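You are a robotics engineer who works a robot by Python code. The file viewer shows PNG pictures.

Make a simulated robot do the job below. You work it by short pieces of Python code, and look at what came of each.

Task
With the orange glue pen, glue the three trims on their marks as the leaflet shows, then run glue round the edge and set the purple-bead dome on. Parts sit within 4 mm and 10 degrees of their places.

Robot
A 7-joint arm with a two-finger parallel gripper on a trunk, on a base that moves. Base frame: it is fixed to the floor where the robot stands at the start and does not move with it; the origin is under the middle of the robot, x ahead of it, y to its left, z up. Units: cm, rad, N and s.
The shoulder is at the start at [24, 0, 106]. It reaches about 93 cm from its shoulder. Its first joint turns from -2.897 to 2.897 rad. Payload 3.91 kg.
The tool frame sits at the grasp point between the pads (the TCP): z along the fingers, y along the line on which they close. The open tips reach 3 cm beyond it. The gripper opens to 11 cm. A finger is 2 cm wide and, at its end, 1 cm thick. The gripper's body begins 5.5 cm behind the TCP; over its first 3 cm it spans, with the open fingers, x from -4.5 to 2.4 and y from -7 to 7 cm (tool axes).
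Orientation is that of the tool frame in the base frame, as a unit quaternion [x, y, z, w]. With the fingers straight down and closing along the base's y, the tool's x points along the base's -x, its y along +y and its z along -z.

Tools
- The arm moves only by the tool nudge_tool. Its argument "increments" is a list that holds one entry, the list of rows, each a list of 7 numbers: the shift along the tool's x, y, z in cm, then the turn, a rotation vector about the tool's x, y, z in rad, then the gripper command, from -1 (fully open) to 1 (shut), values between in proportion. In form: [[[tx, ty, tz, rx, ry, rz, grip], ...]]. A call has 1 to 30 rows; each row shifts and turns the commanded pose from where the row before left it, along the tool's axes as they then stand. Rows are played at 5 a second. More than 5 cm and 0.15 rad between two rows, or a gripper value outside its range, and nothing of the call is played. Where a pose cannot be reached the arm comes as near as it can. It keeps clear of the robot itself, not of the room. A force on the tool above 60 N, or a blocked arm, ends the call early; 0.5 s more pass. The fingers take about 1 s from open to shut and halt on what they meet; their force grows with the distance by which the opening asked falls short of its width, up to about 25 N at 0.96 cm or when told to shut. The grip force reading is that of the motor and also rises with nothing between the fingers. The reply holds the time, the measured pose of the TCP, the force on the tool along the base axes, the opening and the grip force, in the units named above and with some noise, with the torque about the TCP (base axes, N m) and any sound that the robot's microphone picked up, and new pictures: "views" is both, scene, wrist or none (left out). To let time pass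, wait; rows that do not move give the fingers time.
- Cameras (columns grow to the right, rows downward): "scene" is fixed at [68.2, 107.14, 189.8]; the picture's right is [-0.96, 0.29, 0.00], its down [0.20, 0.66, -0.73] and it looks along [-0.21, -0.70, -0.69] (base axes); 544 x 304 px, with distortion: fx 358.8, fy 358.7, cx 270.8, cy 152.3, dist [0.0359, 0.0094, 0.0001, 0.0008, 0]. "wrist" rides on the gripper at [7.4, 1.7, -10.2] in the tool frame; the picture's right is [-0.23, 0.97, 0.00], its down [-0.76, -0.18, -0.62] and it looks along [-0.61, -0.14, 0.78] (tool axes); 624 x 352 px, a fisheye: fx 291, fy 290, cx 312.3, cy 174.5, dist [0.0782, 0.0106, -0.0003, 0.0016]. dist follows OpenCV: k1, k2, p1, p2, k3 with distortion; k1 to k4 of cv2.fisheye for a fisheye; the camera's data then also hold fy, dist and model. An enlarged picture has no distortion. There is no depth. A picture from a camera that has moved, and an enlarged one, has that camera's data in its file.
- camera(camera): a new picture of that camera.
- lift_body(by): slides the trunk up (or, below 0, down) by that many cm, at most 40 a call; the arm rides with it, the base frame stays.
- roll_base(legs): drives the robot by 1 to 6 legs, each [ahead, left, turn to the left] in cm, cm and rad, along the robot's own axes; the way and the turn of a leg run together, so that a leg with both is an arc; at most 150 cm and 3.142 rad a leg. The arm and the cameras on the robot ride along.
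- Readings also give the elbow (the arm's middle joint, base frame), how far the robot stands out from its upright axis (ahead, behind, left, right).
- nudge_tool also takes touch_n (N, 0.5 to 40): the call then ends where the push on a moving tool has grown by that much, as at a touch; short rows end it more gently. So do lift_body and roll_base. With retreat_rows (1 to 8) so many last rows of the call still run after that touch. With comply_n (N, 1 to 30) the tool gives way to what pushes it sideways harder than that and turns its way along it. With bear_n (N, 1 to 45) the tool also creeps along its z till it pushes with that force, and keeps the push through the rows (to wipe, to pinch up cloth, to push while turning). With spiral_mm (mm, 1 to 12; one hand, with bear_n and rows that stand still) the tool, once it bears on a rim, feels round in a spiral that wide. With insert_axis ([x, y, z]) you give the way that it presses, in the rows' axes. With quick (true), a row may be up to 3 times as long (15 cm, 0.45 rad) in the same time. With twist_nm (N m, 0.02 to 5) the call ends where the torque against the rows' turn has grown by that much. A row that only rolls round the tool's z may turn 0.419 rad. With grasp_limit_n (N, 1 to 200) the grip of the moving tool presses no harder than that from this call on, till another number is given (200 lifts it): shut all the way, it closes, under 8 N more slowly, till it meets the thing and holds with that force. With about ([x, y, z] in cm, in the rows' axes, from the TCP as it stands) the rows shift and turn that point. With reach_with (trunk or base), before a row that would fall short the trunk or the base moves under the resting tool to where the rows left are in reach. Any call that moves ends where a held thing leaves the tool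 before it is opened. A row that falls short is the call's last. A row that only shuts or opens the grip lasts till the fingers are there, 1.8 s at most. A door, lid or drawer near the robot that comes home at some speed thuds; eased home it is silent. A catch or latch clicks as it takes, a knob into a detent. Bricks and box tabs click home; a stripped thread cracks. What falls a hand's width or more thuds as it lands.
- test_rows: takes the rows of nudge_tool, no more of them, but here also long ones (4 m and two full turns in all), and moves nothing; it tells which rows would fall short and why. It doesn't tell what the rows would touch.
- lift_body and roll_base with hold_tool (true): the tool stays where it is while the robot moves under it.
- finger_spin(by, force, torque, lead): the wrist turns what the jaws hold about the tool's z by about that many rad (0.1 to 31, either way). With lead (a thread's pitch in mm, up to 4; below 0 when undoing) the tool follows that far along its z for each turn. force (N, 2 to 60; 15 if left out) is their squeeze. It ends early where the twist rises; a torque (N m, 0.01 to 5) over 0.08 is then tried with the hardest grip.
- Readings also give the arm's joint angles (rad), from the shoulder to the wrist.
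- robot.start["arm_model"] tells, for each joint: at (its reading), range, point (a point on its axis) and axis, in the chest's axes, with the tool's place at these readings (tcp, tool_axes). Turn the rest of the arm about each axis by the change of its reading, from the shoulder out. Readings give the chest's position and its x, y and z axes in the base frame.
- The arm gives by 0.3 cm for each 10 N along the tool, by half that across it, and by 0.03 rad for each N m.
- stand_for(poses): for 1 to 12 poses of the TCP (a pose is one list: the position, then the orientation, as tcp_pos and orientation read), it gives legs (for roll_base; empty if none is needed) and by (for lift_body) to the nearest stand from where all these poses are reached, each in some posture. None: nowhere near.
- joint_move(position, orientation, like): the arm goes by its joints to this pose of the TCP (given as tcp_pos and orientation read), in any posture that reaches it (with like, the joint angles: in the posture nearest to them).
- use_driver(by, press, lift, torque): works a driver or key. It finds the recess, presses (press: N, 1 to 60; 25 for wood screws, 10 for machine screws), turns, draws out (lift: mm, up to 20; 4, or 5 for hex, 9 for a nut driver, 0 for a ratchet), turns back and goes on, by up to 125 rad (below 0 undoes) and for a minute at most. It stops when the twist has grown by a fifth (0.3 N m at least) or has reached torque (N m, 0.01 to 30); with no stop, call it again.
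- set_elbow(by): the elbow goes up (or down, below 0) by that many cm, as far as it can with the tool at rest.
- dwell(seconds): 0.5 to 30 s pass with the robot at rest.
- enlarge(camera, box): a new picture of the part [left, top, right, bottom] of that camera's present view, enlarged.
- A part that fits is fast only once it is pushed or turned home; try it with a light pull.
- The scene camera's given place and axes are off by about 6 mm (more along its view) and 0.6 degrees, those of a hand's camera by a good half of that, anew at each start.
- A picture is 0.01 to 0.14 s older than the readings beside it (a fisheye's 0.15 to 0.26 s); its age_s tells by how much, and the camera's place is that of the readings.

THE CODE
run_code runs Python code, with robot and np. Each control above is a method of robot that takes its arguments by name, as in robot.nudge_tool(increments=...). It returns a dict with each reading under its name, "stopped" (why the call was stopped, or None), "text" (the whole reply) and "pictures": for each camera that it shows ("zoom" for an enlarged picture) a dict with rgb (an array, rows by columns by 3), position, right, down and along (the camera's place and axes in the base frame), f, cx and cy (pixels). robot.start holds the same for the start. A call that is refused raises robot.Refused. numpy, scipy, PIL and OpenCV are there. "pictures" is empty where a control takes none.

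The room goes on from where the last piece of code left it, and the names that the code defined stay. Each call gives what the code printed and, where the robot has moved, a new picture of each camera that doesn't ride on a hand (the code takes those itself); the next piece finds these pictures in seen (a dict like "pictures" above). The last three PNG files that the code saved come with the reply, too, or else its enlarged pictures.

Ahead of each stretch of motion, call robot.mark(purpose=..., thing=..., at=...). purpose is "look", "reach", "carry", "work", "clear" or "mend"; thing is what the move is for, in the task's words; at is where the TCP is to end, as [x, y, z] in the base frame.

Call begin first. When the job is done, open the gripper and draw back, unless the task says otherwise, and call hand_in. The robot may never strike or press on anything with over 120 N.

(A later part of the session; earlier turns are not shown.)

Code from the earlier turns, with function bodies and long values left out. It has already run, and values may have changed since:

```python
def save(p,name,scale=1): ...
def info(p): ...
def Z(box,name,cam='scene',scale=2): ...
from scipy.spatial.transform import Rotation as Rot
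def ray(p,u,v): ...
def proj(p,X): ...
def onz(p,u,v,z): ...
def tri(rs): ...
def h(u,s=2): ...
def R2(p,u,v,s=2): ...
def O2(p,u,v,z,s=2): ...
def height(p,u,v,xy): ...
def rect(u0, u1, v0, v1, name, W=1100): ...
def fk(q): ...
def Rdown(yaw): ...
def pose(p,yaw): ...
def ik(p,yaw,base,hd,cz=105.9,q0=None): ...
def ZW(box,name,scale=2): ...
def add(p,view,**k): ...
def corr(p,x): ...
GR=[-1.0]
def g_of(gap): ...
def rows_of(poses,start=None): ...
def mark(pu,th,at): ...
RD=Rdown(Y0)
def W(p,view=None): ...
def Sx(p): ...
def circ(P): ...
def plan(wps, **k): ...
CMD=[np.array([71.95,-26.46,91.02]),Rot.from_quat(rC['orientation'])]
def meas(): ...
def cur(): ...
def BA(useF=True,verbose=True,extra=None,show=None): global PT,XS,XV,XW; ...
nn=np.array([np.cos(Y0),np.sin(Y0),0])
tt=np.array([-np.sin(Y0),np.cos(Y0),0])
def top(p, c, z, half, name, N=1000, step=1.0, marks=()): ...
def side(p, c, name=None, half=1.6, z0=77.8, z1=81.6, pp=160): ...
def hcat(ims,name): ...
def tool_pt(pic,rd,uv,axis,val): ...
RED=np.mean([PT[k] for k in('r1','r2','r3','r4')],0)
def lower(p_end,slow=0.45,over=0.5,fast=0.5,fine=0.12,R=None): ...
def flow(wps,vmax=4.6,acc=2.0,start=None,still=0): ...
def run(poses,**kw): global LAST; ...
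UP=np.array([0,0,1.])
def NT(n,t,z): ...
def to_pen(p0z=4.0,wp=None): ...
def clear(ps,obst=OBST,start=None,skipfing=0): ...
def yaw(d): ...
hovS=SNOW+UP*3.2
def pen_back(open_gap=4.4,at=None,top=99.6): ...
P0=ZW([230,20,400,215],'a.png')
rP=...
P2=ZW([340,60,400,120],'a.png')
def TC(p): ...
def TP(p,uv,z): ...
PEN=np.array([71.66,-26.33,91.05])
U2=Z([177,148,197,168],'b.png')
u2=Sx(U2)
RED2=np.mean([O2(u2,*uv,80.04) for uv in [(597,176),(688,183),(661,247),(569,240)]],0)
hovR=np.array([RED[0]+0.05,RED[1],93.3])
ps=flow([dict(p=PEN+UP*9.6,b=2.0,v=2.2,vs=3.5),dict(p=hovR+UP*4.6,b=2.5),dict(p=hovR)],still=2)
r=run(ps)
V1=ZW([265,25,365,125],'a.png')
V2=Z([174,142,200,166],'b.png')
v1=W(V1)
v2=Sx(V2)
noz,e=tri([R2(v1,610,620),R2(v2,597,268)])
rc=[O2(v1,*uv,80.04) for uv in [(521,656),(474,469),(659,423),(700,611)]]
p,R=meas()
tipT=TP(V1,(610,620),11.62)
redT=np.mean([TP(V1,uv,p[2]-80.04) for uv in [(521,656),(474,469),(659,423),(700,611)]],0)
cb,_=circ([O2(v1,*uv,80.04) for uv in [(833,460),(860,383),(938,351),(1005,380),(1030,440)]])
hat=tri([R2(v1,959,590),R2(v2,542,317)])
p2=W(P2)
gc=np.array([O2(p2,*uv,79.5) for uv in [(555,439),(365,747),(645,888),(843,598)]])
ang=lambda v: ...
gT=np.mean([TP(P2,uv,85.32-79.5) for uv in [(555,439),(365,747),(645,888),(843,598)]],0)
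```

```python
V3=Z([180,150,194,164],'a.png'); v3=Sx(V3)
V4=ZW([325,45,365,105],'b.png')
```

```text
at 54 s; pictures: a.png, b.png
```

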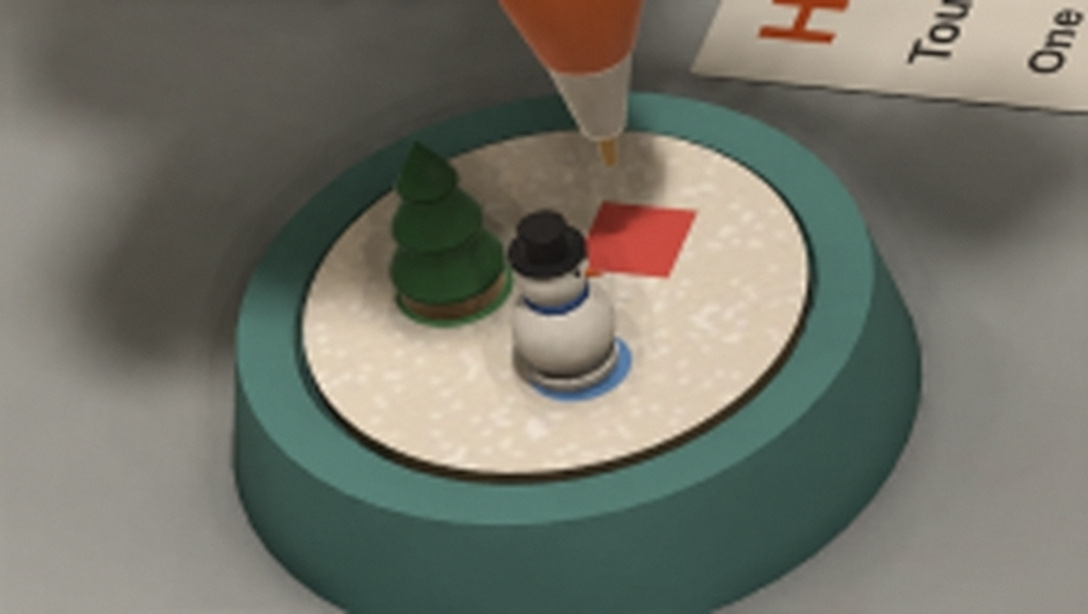

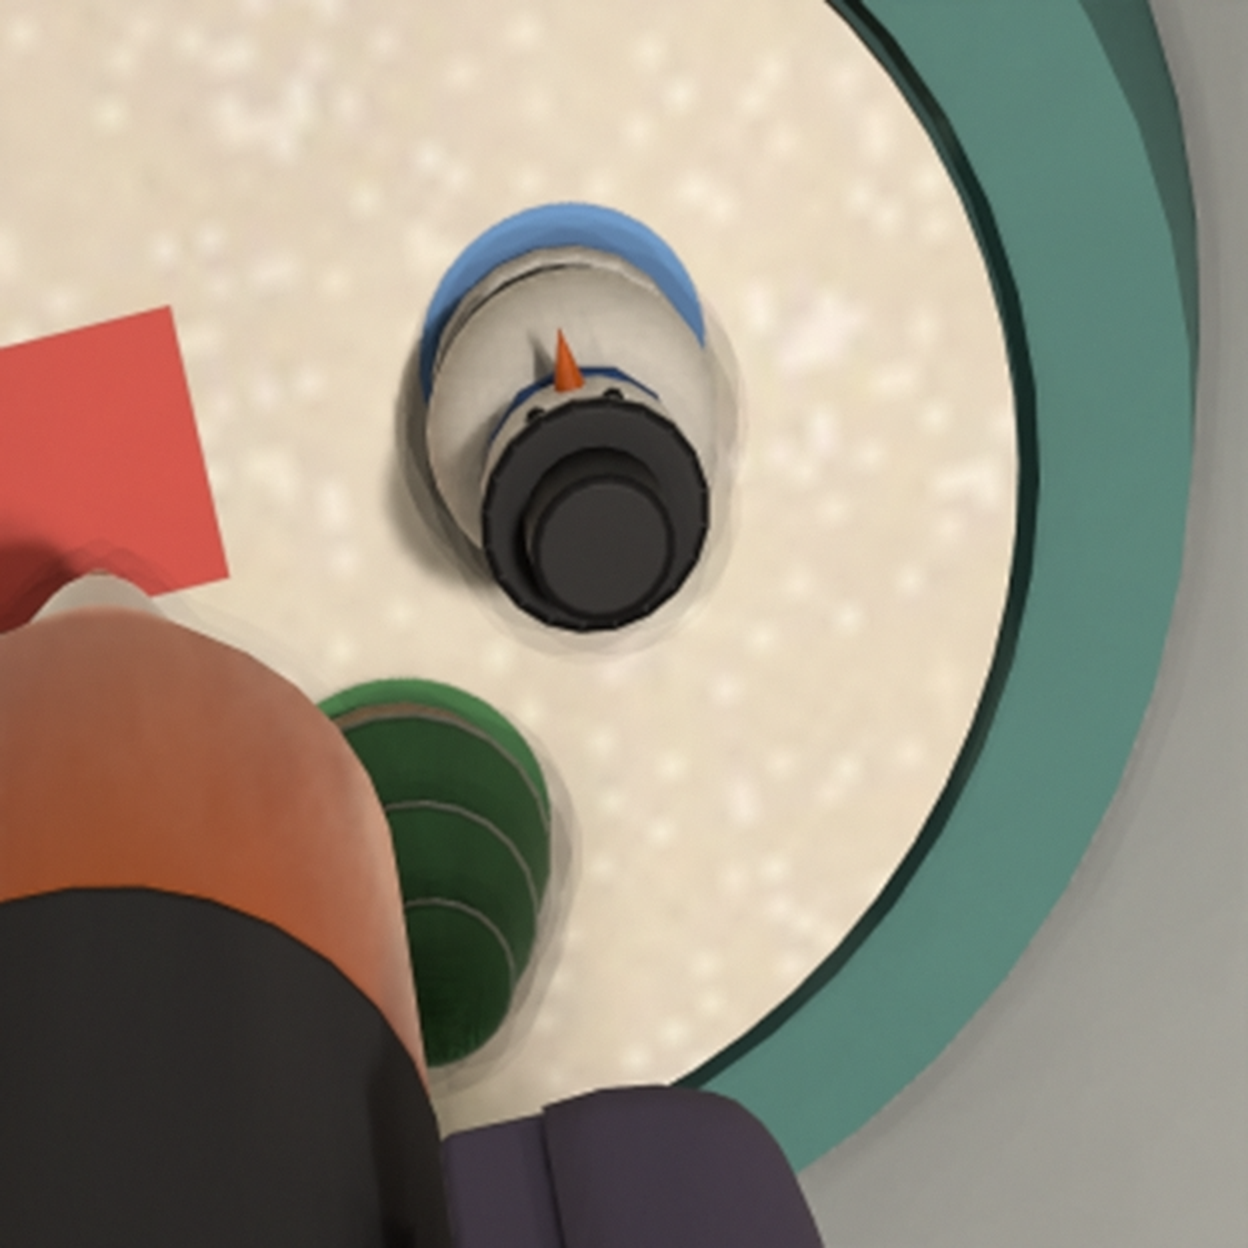

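```python
sc=np.array([O2(v3,*uv,80.04) for uv in [(603,202),(697,210),(668,277)]]); wc=np.array(rc[:3]); dd=(sc-wc).mean(0); print(sc-wc)
v4=W(V4); v4['position']=v4['position']+dd
hat=tri([R2(v4,601,544),R2(v3,541,223)]); nose=tri([R2(v4,560,328),R2(v3,603,272)]); print('hat',hat,'nose',nose)
cb,rb=circ([O2(v4,*uv,80.04) for uv in [(420,370),(455,255),(570,202),(665,245),(704,335)]]); print('blue',cb,rb)
cg,rg=circ([O2(v4,*uv,80.04) for uv in [(318,706),(405,679),(490,712),(535,770),(550,820)]]); print('green',cg,rg)
tc3=circ([O2(v4,*uv,82.0) for uv in [(405,903),(440,900),(490,925),(513,975),(498,1030)]]); print('tier3',tc3,'tip',height(v3,417,141,tc3[0]))
hcat([side(v3,tc3[0],z0=79.2,z1=83.2),side(v3,hat[0],z0=79.2,z1=83.2)],'a.png')
```

```text
[[ 0.02 -0.17  0.  ]
 [ 0.04 -0.2   0.  ]
 [ 0.03 -0.19  0.  ]]
hat (array([ 70.9 , -12.07,  82.61]), [0.03, 0.03]) nose (array([ 70.24, -11.76,  81.8 ]), [0.02, 0.02])
blue [ 70.81 -11.99] 0.6977872321005913
green [ 72.28 -14.05] 0.806671143562967
tier3 (array([ 72.31, -14.02]), np.float64(0.4383638524079935)) tip [ 72.34 -14.02  82.77]
at 54 s; pictures: a.png
```

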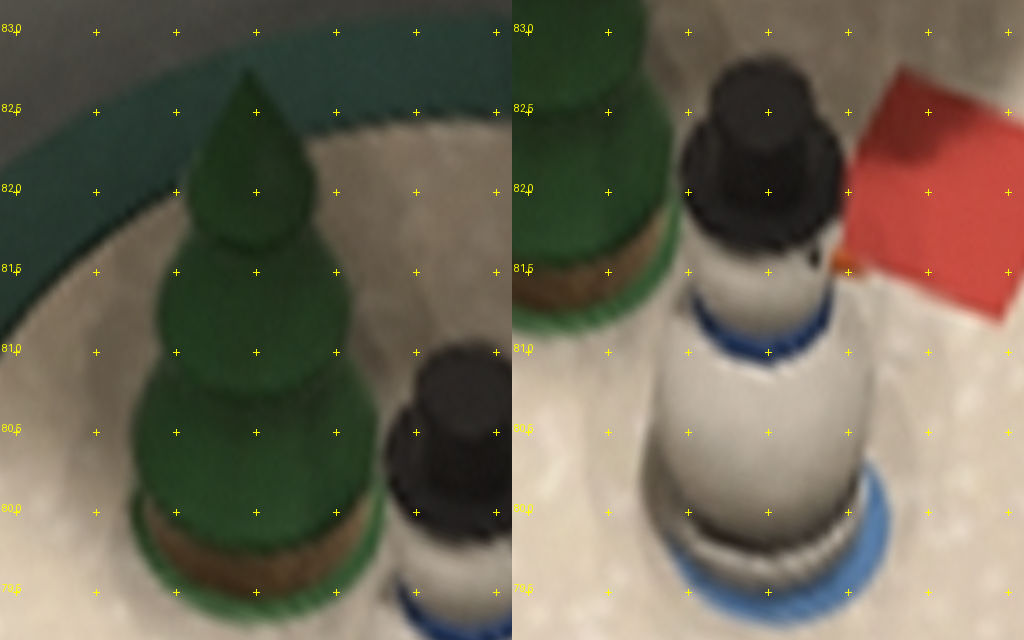

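```python
RG=yaw(-105.8); RG2=yaw(-89.5)
GIFT=np.array([85.15,-31.93,81.72])-RG.apply([0.7,0,0]); hovGi=GIFT+UP*2.4
def to_gift(at,start=None):
    return flow([dict(p=at+UP*2.2+nn*0.8,b=1.5),dict(p=at+UP*3+nn*4.5,R=RD,b=1.5),dict(p=GIFT+UP*10.5-nn*1,R=yaw(-62),g=g_of(2.2),b=3),dict(p=hovGi,R=RG)],still=2,start=start)
st=(PEN+UP*.12,RD,g_of(4.4)); psG=to_gift(PEN,st); print(len(psG),clear(psG,start=st,skipfing=3))
print(max(np.linalg.norm(r_[3:6]) for r_ in rows_of(psG,st[:2])))
setR=np.array([69.8,-14.27,80.04+3.3+0.1])-RG2.apply([0.7,0,0]); hovR2=setR+UP*1.5
def gift_carry(p0,start=None):
    return flow([dict(p=p0+UP*5,b=2.5),dict(p=NT(86,16.5,88.5),R=yaw(-100),b=5),dict(p=hovR2+UP*3.6,R=RG2,b=1.8),dict(p=hovR2)],still=2,start=start)
st2=(GIFT,RG,1.0); psG2=gift_carry(GIFT,st2); print(len(psG2),clear(psG2,start=st2))
for q in psG2: print(q[0],round(q[0]@nn,1),round(q[0]@tt,1))
dabR=np.array([CMD[0][0]-0.12,CMD[0][1]-0.14,91.62])
mark('work','glue dab on the red mark',dabR)
r=run(lower(dabR,slow=0.35),touch_n=1.5); rX=r
X1=ZW([285,45,345,105],'a.png')
X2=Z([177,150,195,166],'b.png')
```

```text
19 [1.3, 2.7, 4.0, 3.7, 4.5, 5.1, 5.7, 5.5, 5.3, 5.3, 5.3, 5.4, 5.4, 5.5, 5.5, 5.4, 5.4, 5.4, 5.4]
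0.13448022322944464
12 [5.4, 4.8, 3.4, 3.4, 4.6, 4.3, 4.0, 3.9, 3.8, 3.8, 3.8, 3.8]
[ 84.69 -32.46  83.38] 90.5 6.4
[ 84.71 -31.46  86.55] 90.1 7.3
[ 84.8  -27.24  87.56] 88.4 11.1
[ 84.2 -23.   88.2] 86.0 14.7
[ 81.24 -19.91  88.5 ] 82.0 16.3
[ 77.24 -18.16  88.52] 77.7 16.2
[ 73.21 -16.46  88.53] 73.3 16.0
[ 69.87 -15.06  88.03] 69.7 15.9
[ 69.51 -14.91  85.81] 69.3 15.9
[ 69.51 -14.91  84.94] 69.3 15.9
[ 69.51 -14.91  84.94] 69.3 15.9
[ 69.51 -14.91  84.94] 69.3 15.9
[11 rows] t 53.7->56.0 pos [ 69.8  -14.37  91.71] err [0.05 0.06 0.  ] rerr [-0.22  0.05  0.29] F [-0.1, 0.2, 0.6] gap 2.32 gf 25.1 stop stopped in row 9: the force on the tool changed by as much as was asked; the commanded pose now lies on the row's line, as far along as the tool got []
at 56 s; pictures: scene, a.png, b.png
```

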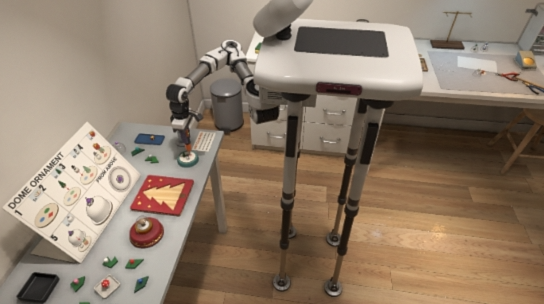

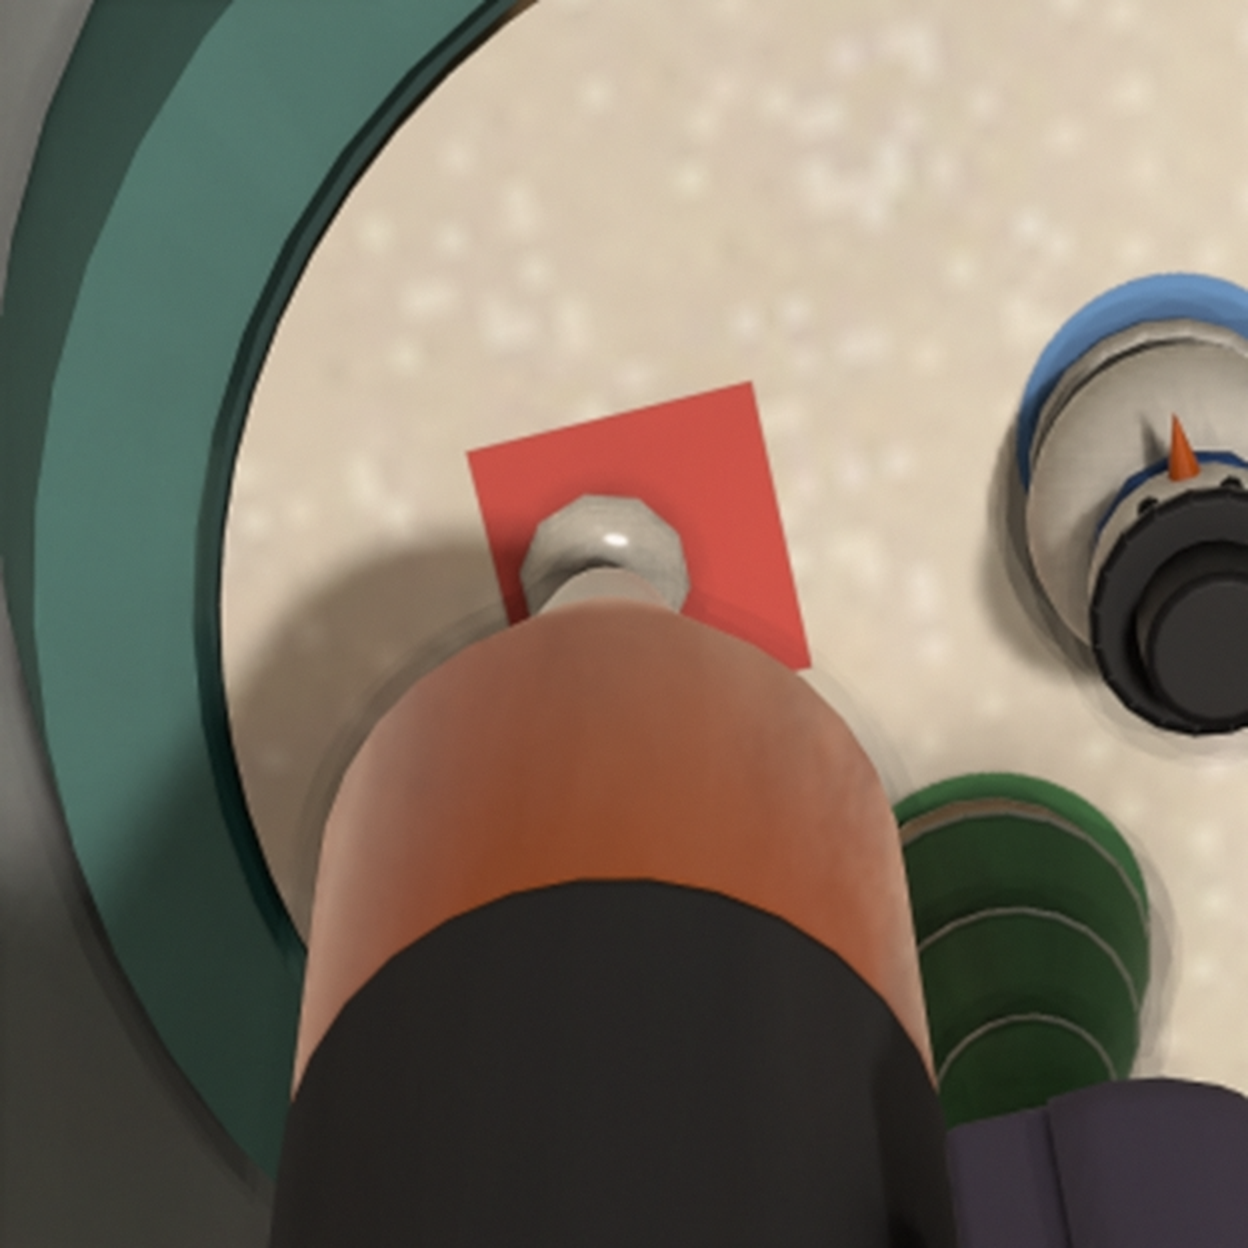

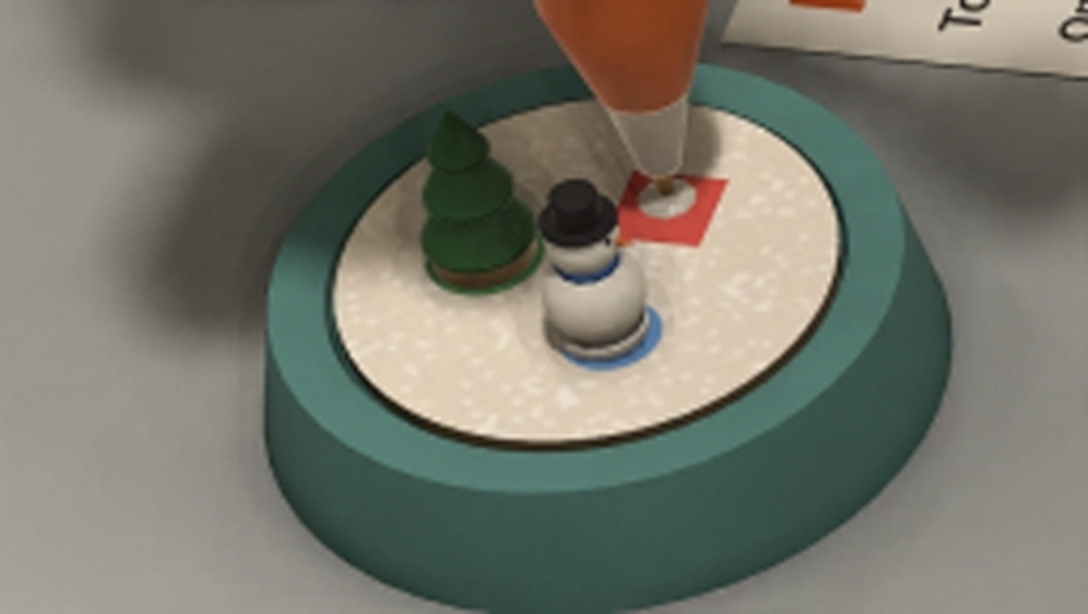

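```python
at=PEN+[0.04,0.0,0]
mark('carry','orange glue pen',at)
r=run(pen_back(at=at))
Y0p=ZW([230,20,400,215],'a.png')
ok=(r['stopped'] is None) and abs(r['force'][2])<5 and r['finger_gap']>3.5
if ok:
    mark('reach','gift trim',hovGi)
    r=run(to_gift(at)); rY=r
    Y1=ZW([265,55,365,155],'b.png')
    wY=robot.camera(camera='wrist')['pictures']['wrist']; save(wY,'c.png',2)
```

```text
[11 rows] t 56.0->58.6 pos [ 71.48 -26.39  91.16] err [-0.22 -0.06 -0.01] rerr [-0.2   0.16  0.29] F [0.6, 1.1, -0.4] gap 4.38 gf 0.1 stop None []
[19 rows] t 58.6->62.5 pos [ 84.82 -32.35  83.92] err [ 0.13  0.11 -0.2 ] rerr [-0.1  -0.05  0.24] F [-0.9, -0.7, -0.4] gap 2.23 gf 0.0 stop None []
at 63 s; pictures: scene, a.png, b.png, c.png
```

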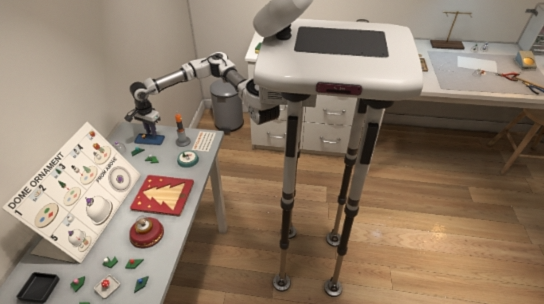

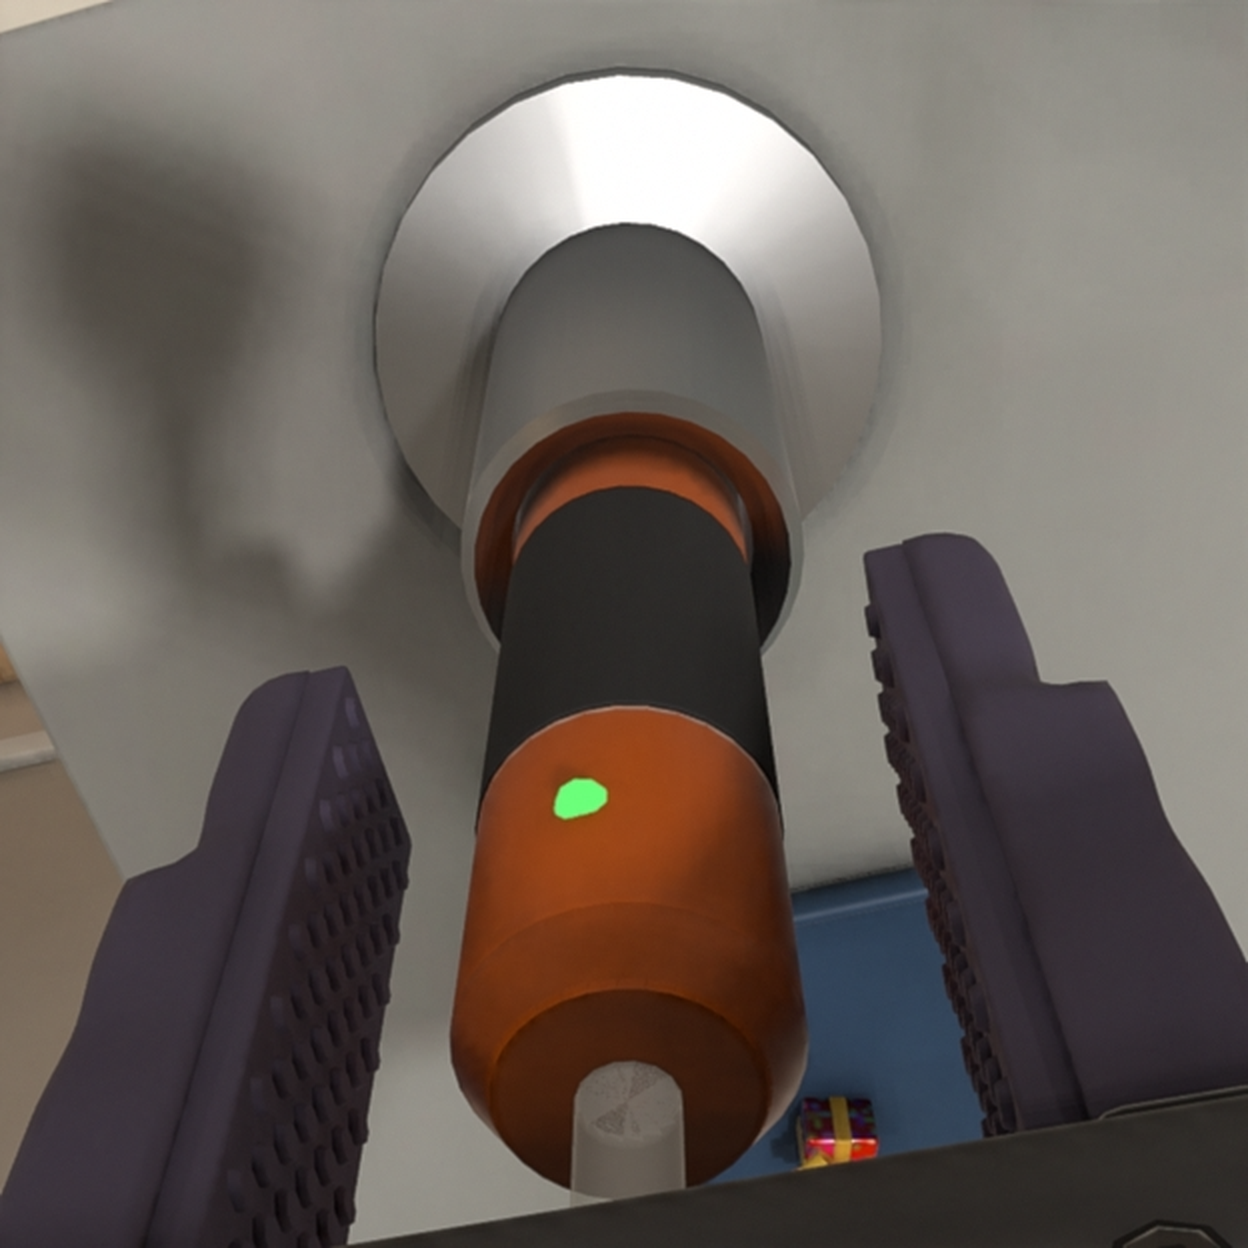

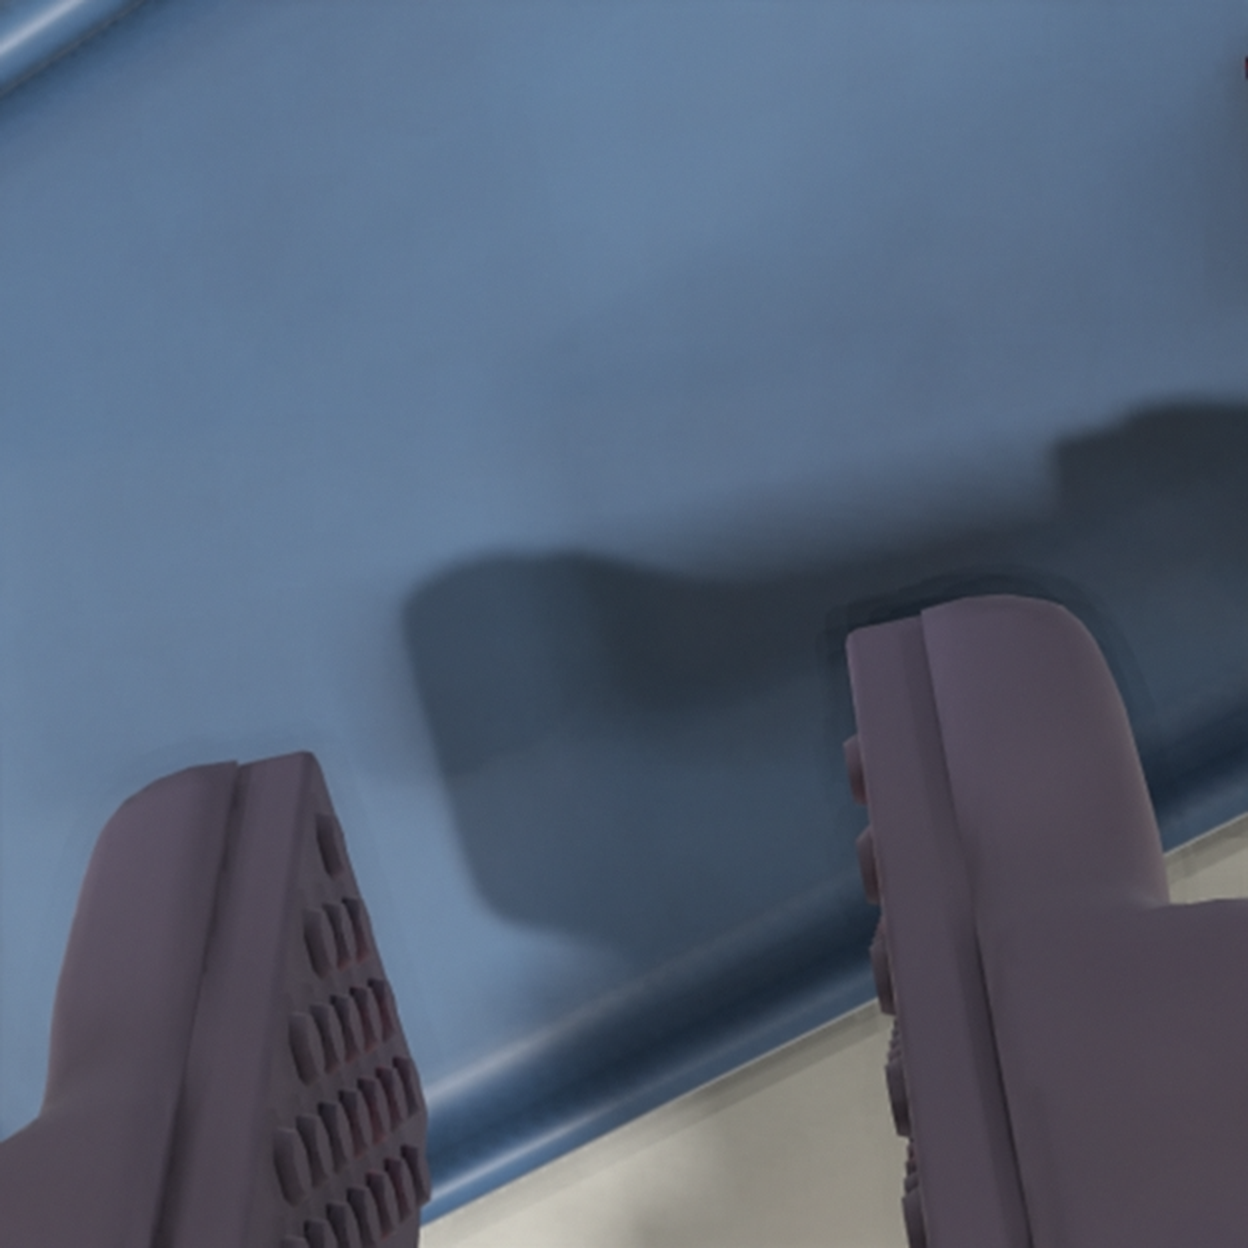

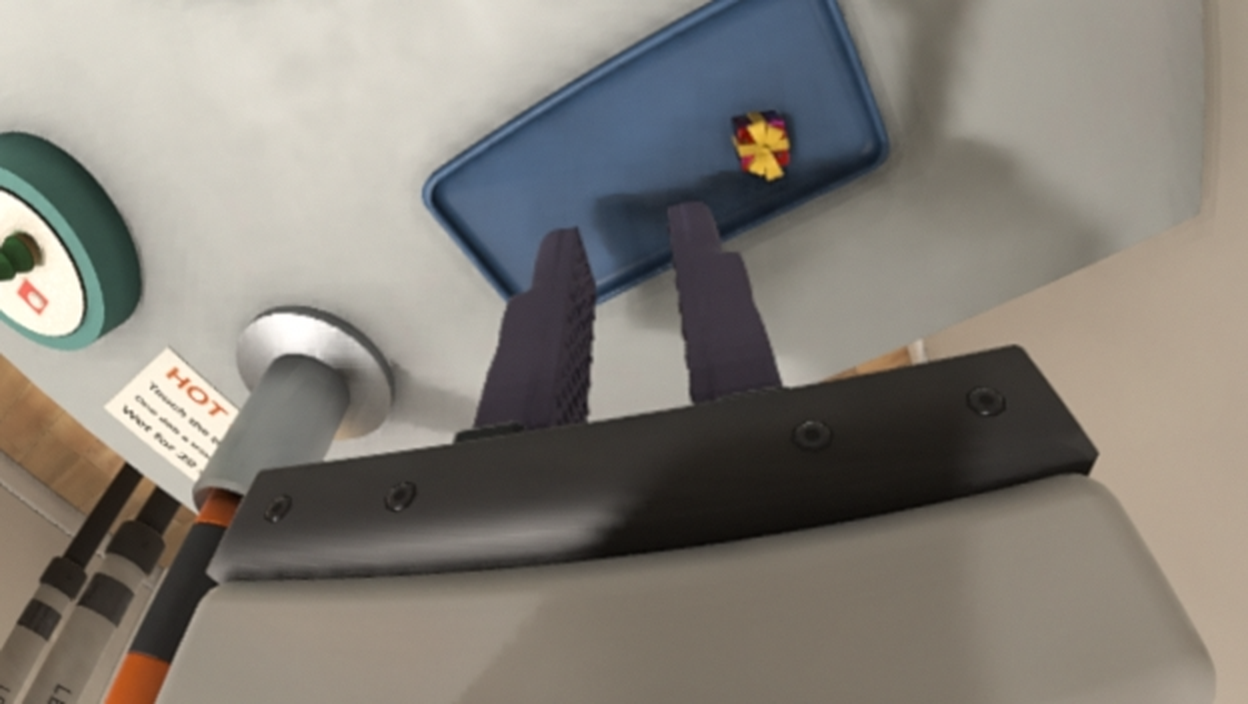

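```python
Y2=Z([128,120,172,150],'a.png')
Y3=ZW([350,45,410,105],'b.png')
wy=W(wY); print('gift now',O2(wy,763,150,79.69),'tray corners',O2(wy,424,192,78.8),O2(wy,888,155,78.8))
print('gift seen from the pen',O2(W(Y0p),840,1098,78.45),O2(W(P0),842,1082,78.45))
print(rY['text'])
```

```text
gift now [ 88.98 -33.65  79.69] tray corners [ 82.08 -26.77  78.8 ] [ 91.16 -37.03  78.8 ]
gift seen from the pen [ 84.87 -31.56  78.45] [ 84.73 -31.46  78.45]
time_s: 62.5
tcp_pos: [84.82, -32.35, 83.92]
orientation: [0.908, 0.418, 0.0, 0.001]
force: [-0.9, -0.7, -0.4]
mean force: [0.08, 0.09, -0.36]
moment: [0.0, 0.0, 0.0]
finger_gap: 2.23
finger_force: 0.0
joint angles: [0.918, 1.651, -1.679, 1.627, -1.499, 1.459, -0.595]
elbow: [49.29, -38.17, 108.32]
joints allow a turn about the tool's z of: [3.84, -2.269]
trunk travel left (down, up): [-57.3, 11.0]
robot x, y, heading: [16.46, 5.87, -0.434]
stands out: [84.3, 34.0, 34.0, 34.0]
chest position: [29.14, 0.02, 105.74]
chest axes: [[0.9079, -0.4193, 0.0], [0.4193, 0.9079, 0.0], [0.0, 0.0, 1.0]]
at 63 s; pictures: a.png, b.png
```

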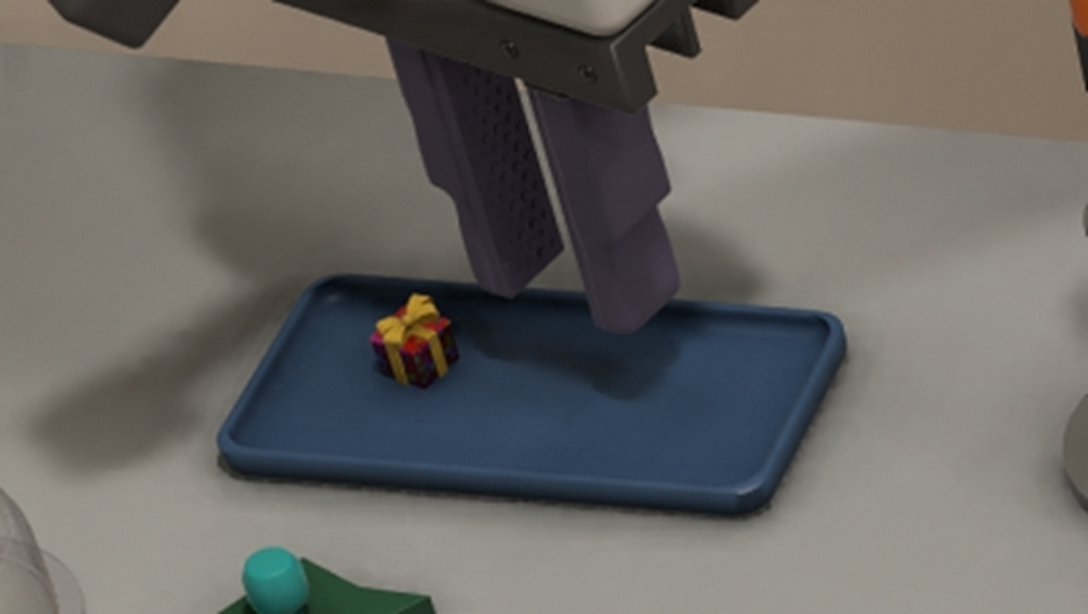

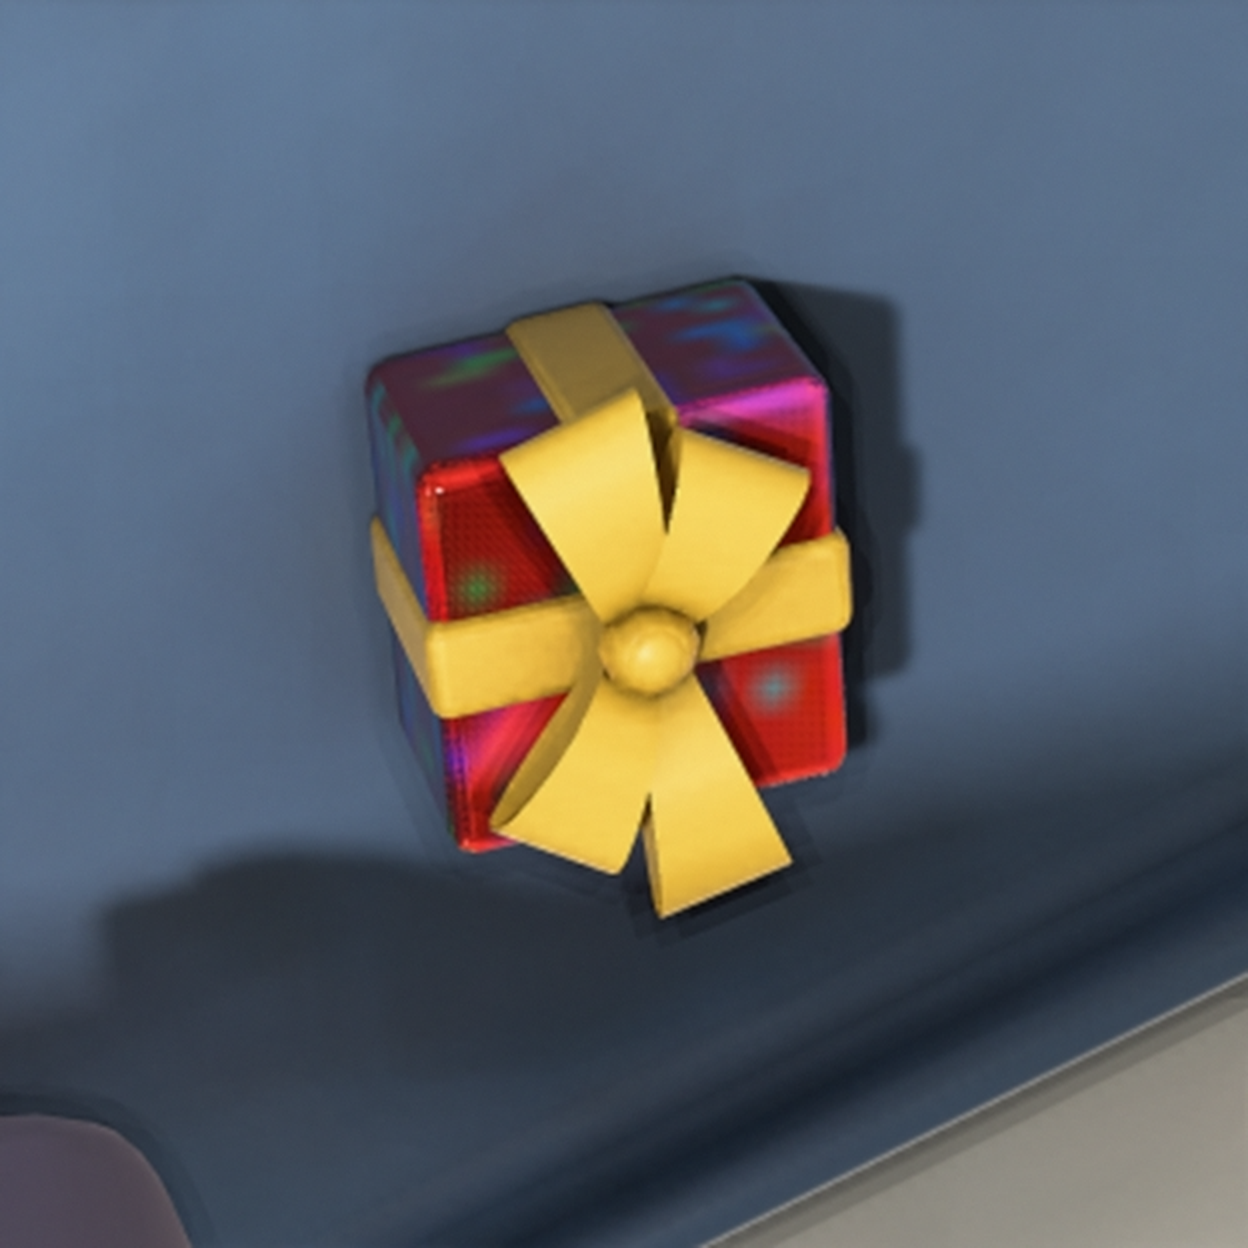

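```python
hz=84.0-79.5
gc=np.array([TP(Y3,uv,hz) for uv in [(415,464),(828,374),(848,772),(455,855)]]); gT=gc.mean(0); print(gc,gT)
print('edges',ang(gc[0]-gc[3]),ang(gc[1]-gc[2]),ang(gc[1]-gc[0])-90,ang(gc[2]-gc[3])-90)
print('tri',tri([R2(W(Y3),651,651),R2(Sx(Y2),406,322)]))
a,b=TP(Y3,(700,1248),84-78.75),TP(Y3,(1248,975),84-78.75); e=(b-a)/np.linalg.norm(b-a); nrm=np.array([e[1],-e[0],0]); print(a,b,nrm)
wyT=TC(wY); c1_,c2_=O2(wyT,884,140,84-78.75),O2(wyT,835,5,84-78.75); e2=(c2_-c1_)/np.linalg.norm(c2_-c1_); n2=np.array([e2[1],-e2[0],0]); print(c1_,c2_,n2)
tcp=gT-[0.7,0,0]
for sx in (-1,1):
    for sy in (-1,1):
        X=tcp+[sx,sy*2.1,0]; print(sx,sy,'to outer side edge',round((X-a)@nrm,2),'far edge',round((X-c1_)@n2,2))
```

```text
[[2.11 3.43 4.5 ]
 [2.09 4.71 4.5 ]
 [0.81 4.71 4.5 ]
 [0.82 3.42 4.5 ]] [1.46 4.07 4.5 ]
edges 0.2376927118808661 0.11864735401144097 1.021563569898717 0.7424328864282757
tri (array([ 89.03, -33.6 ,  80.06]), [0.04, 0.04])
[-1.19  4.24  5.25] [-0.58  6.2   5.25] [ 0.95 -0.3   0.  ]
[0.79 7.75 5.25] [4.79 6.56 5.25] [-0.28 -0.96  0.  ]
-1 -1 to outer side edge 1.58 far edge 5.83
-1 1 to outer side edge 0.33 far edge 1.81
1 -1 to outer side edge 3.49 far edge 5.27
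1 1 to outer side edge 2.24 far edge 1.24
at 63 s; pictures: none, as the robot has not moved
```

```python
RG=CMD[1]*Rot.from_rotvec([0,0,np.radians(0.5)])
hovGi=CMD[0]+CMD[1].apply([gT[0]-0.7,gT[1],0])-UP*0.35
mark('reach','gift trim',hovGi)
r=run(flow([dict(p=hovGi,R=RG)],still=1)); rZ=r
Z1=ZW([265,55,365,155],'a.png')
```

```text
[4 rows] t 62.5->63.6 pos [ 88.47 -34.58  83.67] err [ 0.2  -0.04 -0.1 ] rerr [-0.56  0.12  0.33] F [-0.1, -0.4, 0.6] gap 2.23 gf 0.1 stop None []
at 64 s; pictures: scene, a.png
```

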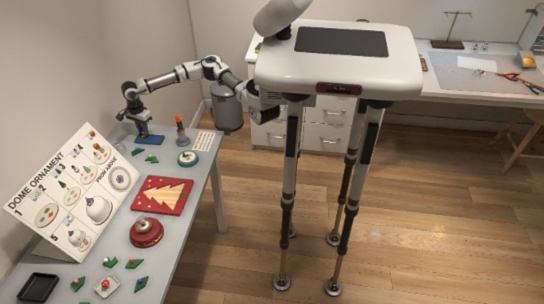

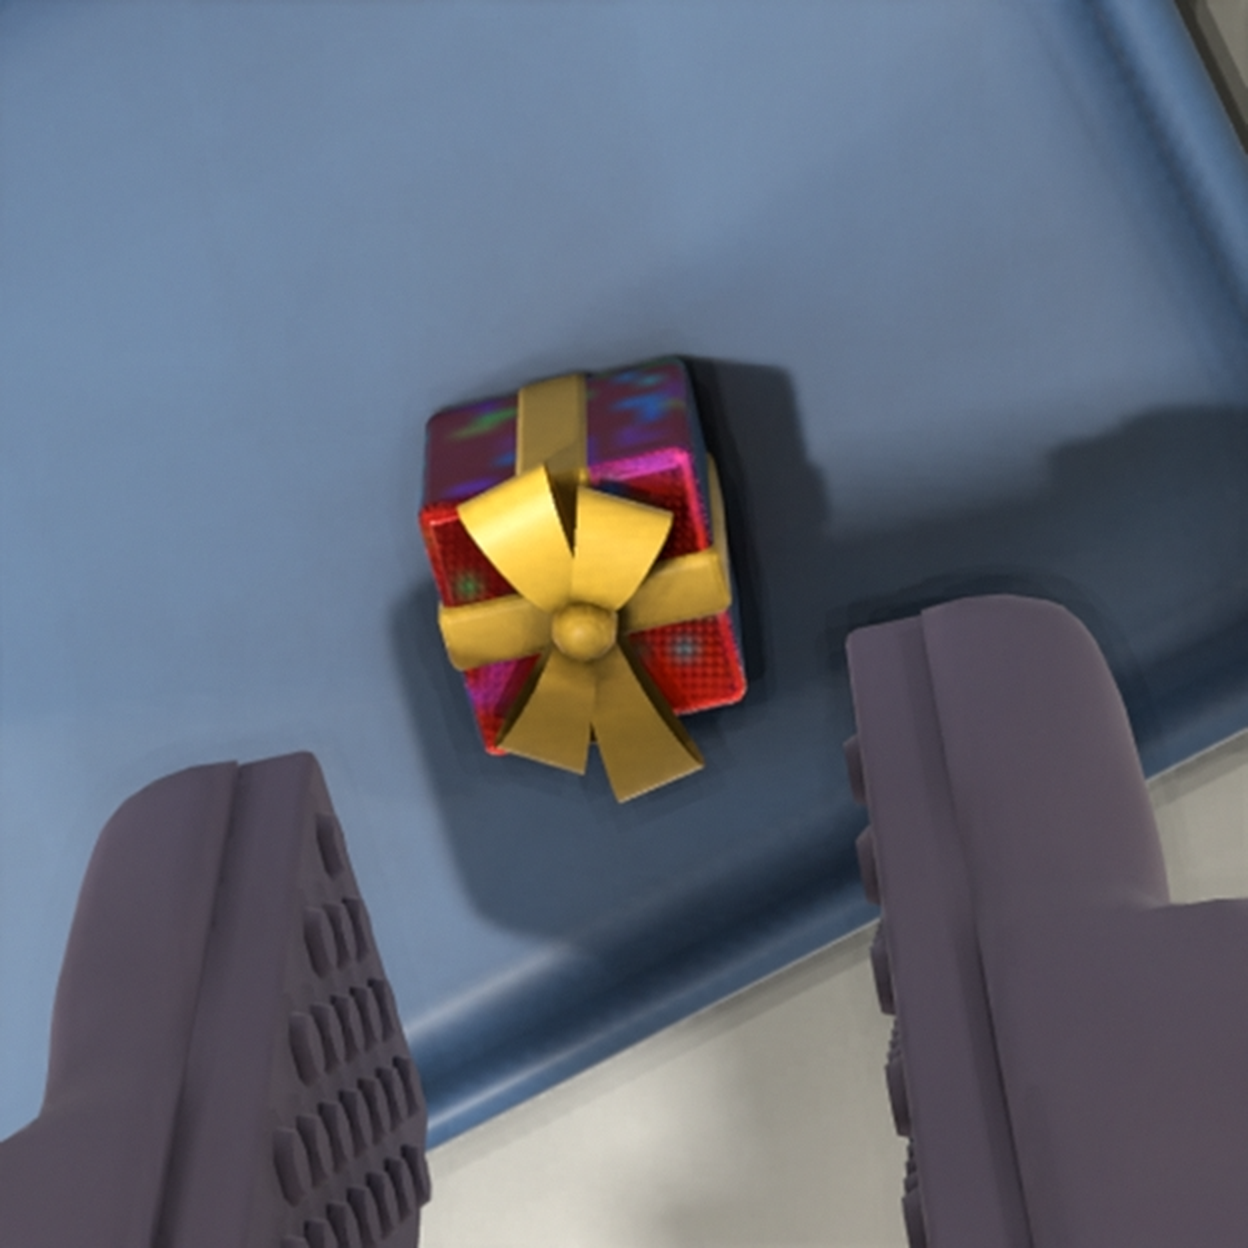

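```python
hz=83.67-79.5
gc=np.array([TP(Z1,uv,hz) for uv in [(418,509),(690,446),(748,698),(487,756)]]); gT=gc.mean(0); print(gc,gT)
d=np.array([gT[0]-0.7,gT[1],0]); print(d); assert np.linalg.norm(d)<0.4
g1=CMD[0]+RG.apply(d*0.8); g1[2]=82.08
mark('reach','gift trim',g1)
p0=CMD[0]; ps=[(p0+(g1-p0)*np.array([min(1,s*2),min(1,s*2),s]),RG,GR[0]) for s in (.29,.58,.82,.95,1)]
r=run(ps,touch_n=2.5)
g2=CMD[0].copy()
if r['stopped'] or r['force'][2]>1.5: g2[2]+=0.12
if r['tcp_pos'][2]<82.2:
    r=run([(g2,RG,1.0),(g2,RG,1.0)],grasp_limit_n=12); rAA=r
    AA1=ZW([275,75,355,165],'a.png')
    AA2=Z([128,125,160,150],'b.png')
```

```text
[[ 1.41 -0.61  4.17]
 [ 1.41  0.65  4.17]
 [ 0.16  0.66  4.17]
 [ 0.15 -0.61  4.17]] [0.78 0.02 4.17]
[0.08 0.02 0.  ]
[5 rows] t 63.6->64.8 pos [ 88.47 -34.41  81.95] err [ 0.15  0.1  -0.13] rerr [-0.56  0.12  0.33] F [-0.2, 0.5, -0.8] gap 2.23 gf 0.0 stop None []
[2 rows] t 64.8->66.5 pos [ 88.44 -34.42  81.96] err [ 0.12  0.09 -0.12] rerr [-0.56  0.12  0.33] F [0.2, 0.4, -1.0] gap 1.23 gf 8.8 stop None []
at 67 s; pictures: scene, a.png, b.png
```

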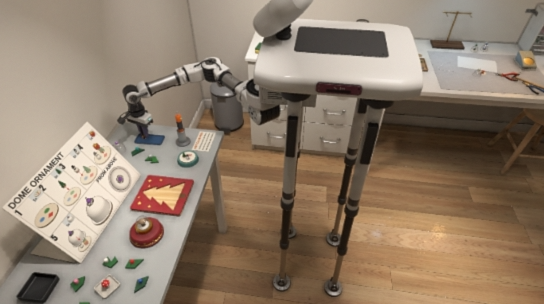

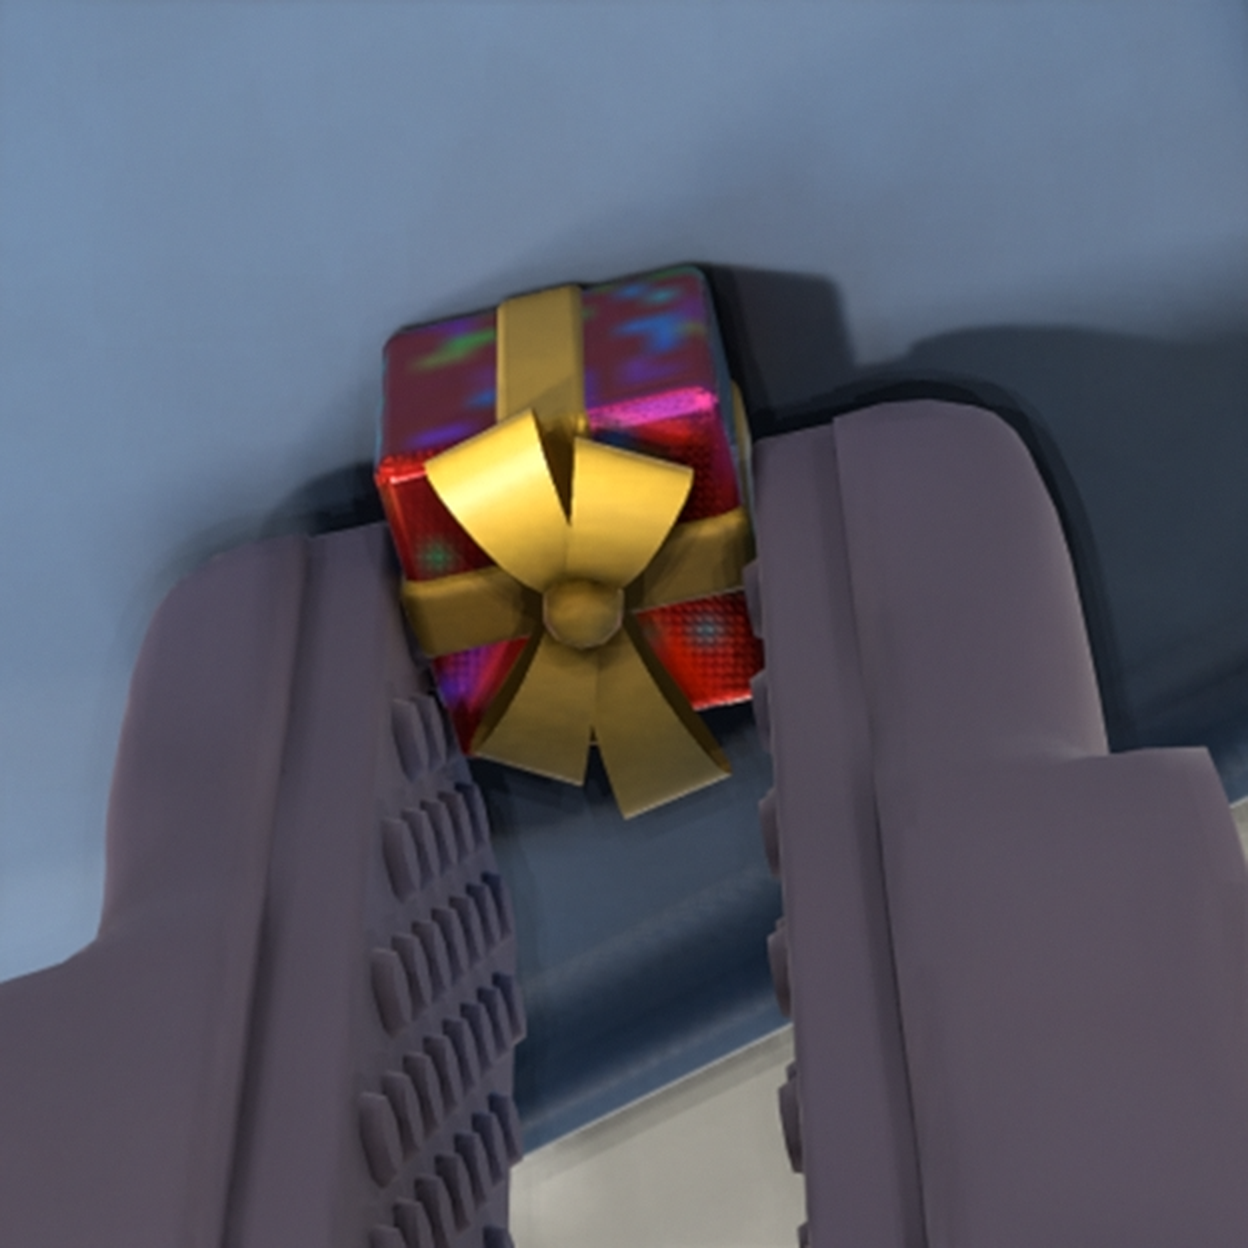

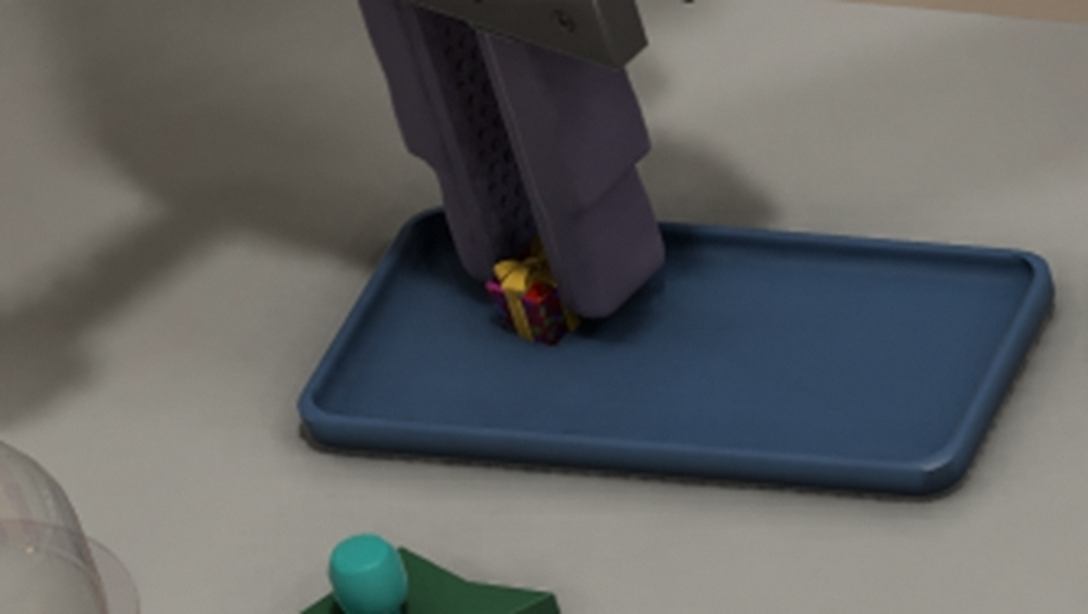

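```python
hz=81.96-79.5
a,b=TP(AA1,(375,462),hz),TP(AA1,(716,385),hz); gx=(a[0]+b[0])/2-0.635; print(a,b,gx)
setR=np.array([69.8,-14.27,83.7])-RG2.apply([gx,0,0]); hovR2=setR+UP*1.45
ps=gift_carry(CMD[0]); print(len(ps),clear(ps))
mark('carry','gift trim',hovR2)
r=run(ps); rAB=r
AB1=ZW([255,45,375,165],'a.png')
AB2=Z([172,142,200,168],'b.png')
```

```text
[ 1.41 -0.6   2.46] [1.41 0.68 2.46] 0.7744417530179357
13 [9.4, 8.8, 6.1, 4.9, 4.6, 4.9, 4.3, 4.0, 3.8, 3.7, 3.7, 3.7, 3.7]
[13 rows] t 66.5->69.3 pos [ 69.38 -14.93  85.07] err [-0.1   0.04 -0.08] rerr [-0.28  0.23  0.26] F [-0.7, -0.6, -0.7] gap 1.22 gf 12.0 stop None []
at 69 s; pictures: scene, a.png, b.png
```

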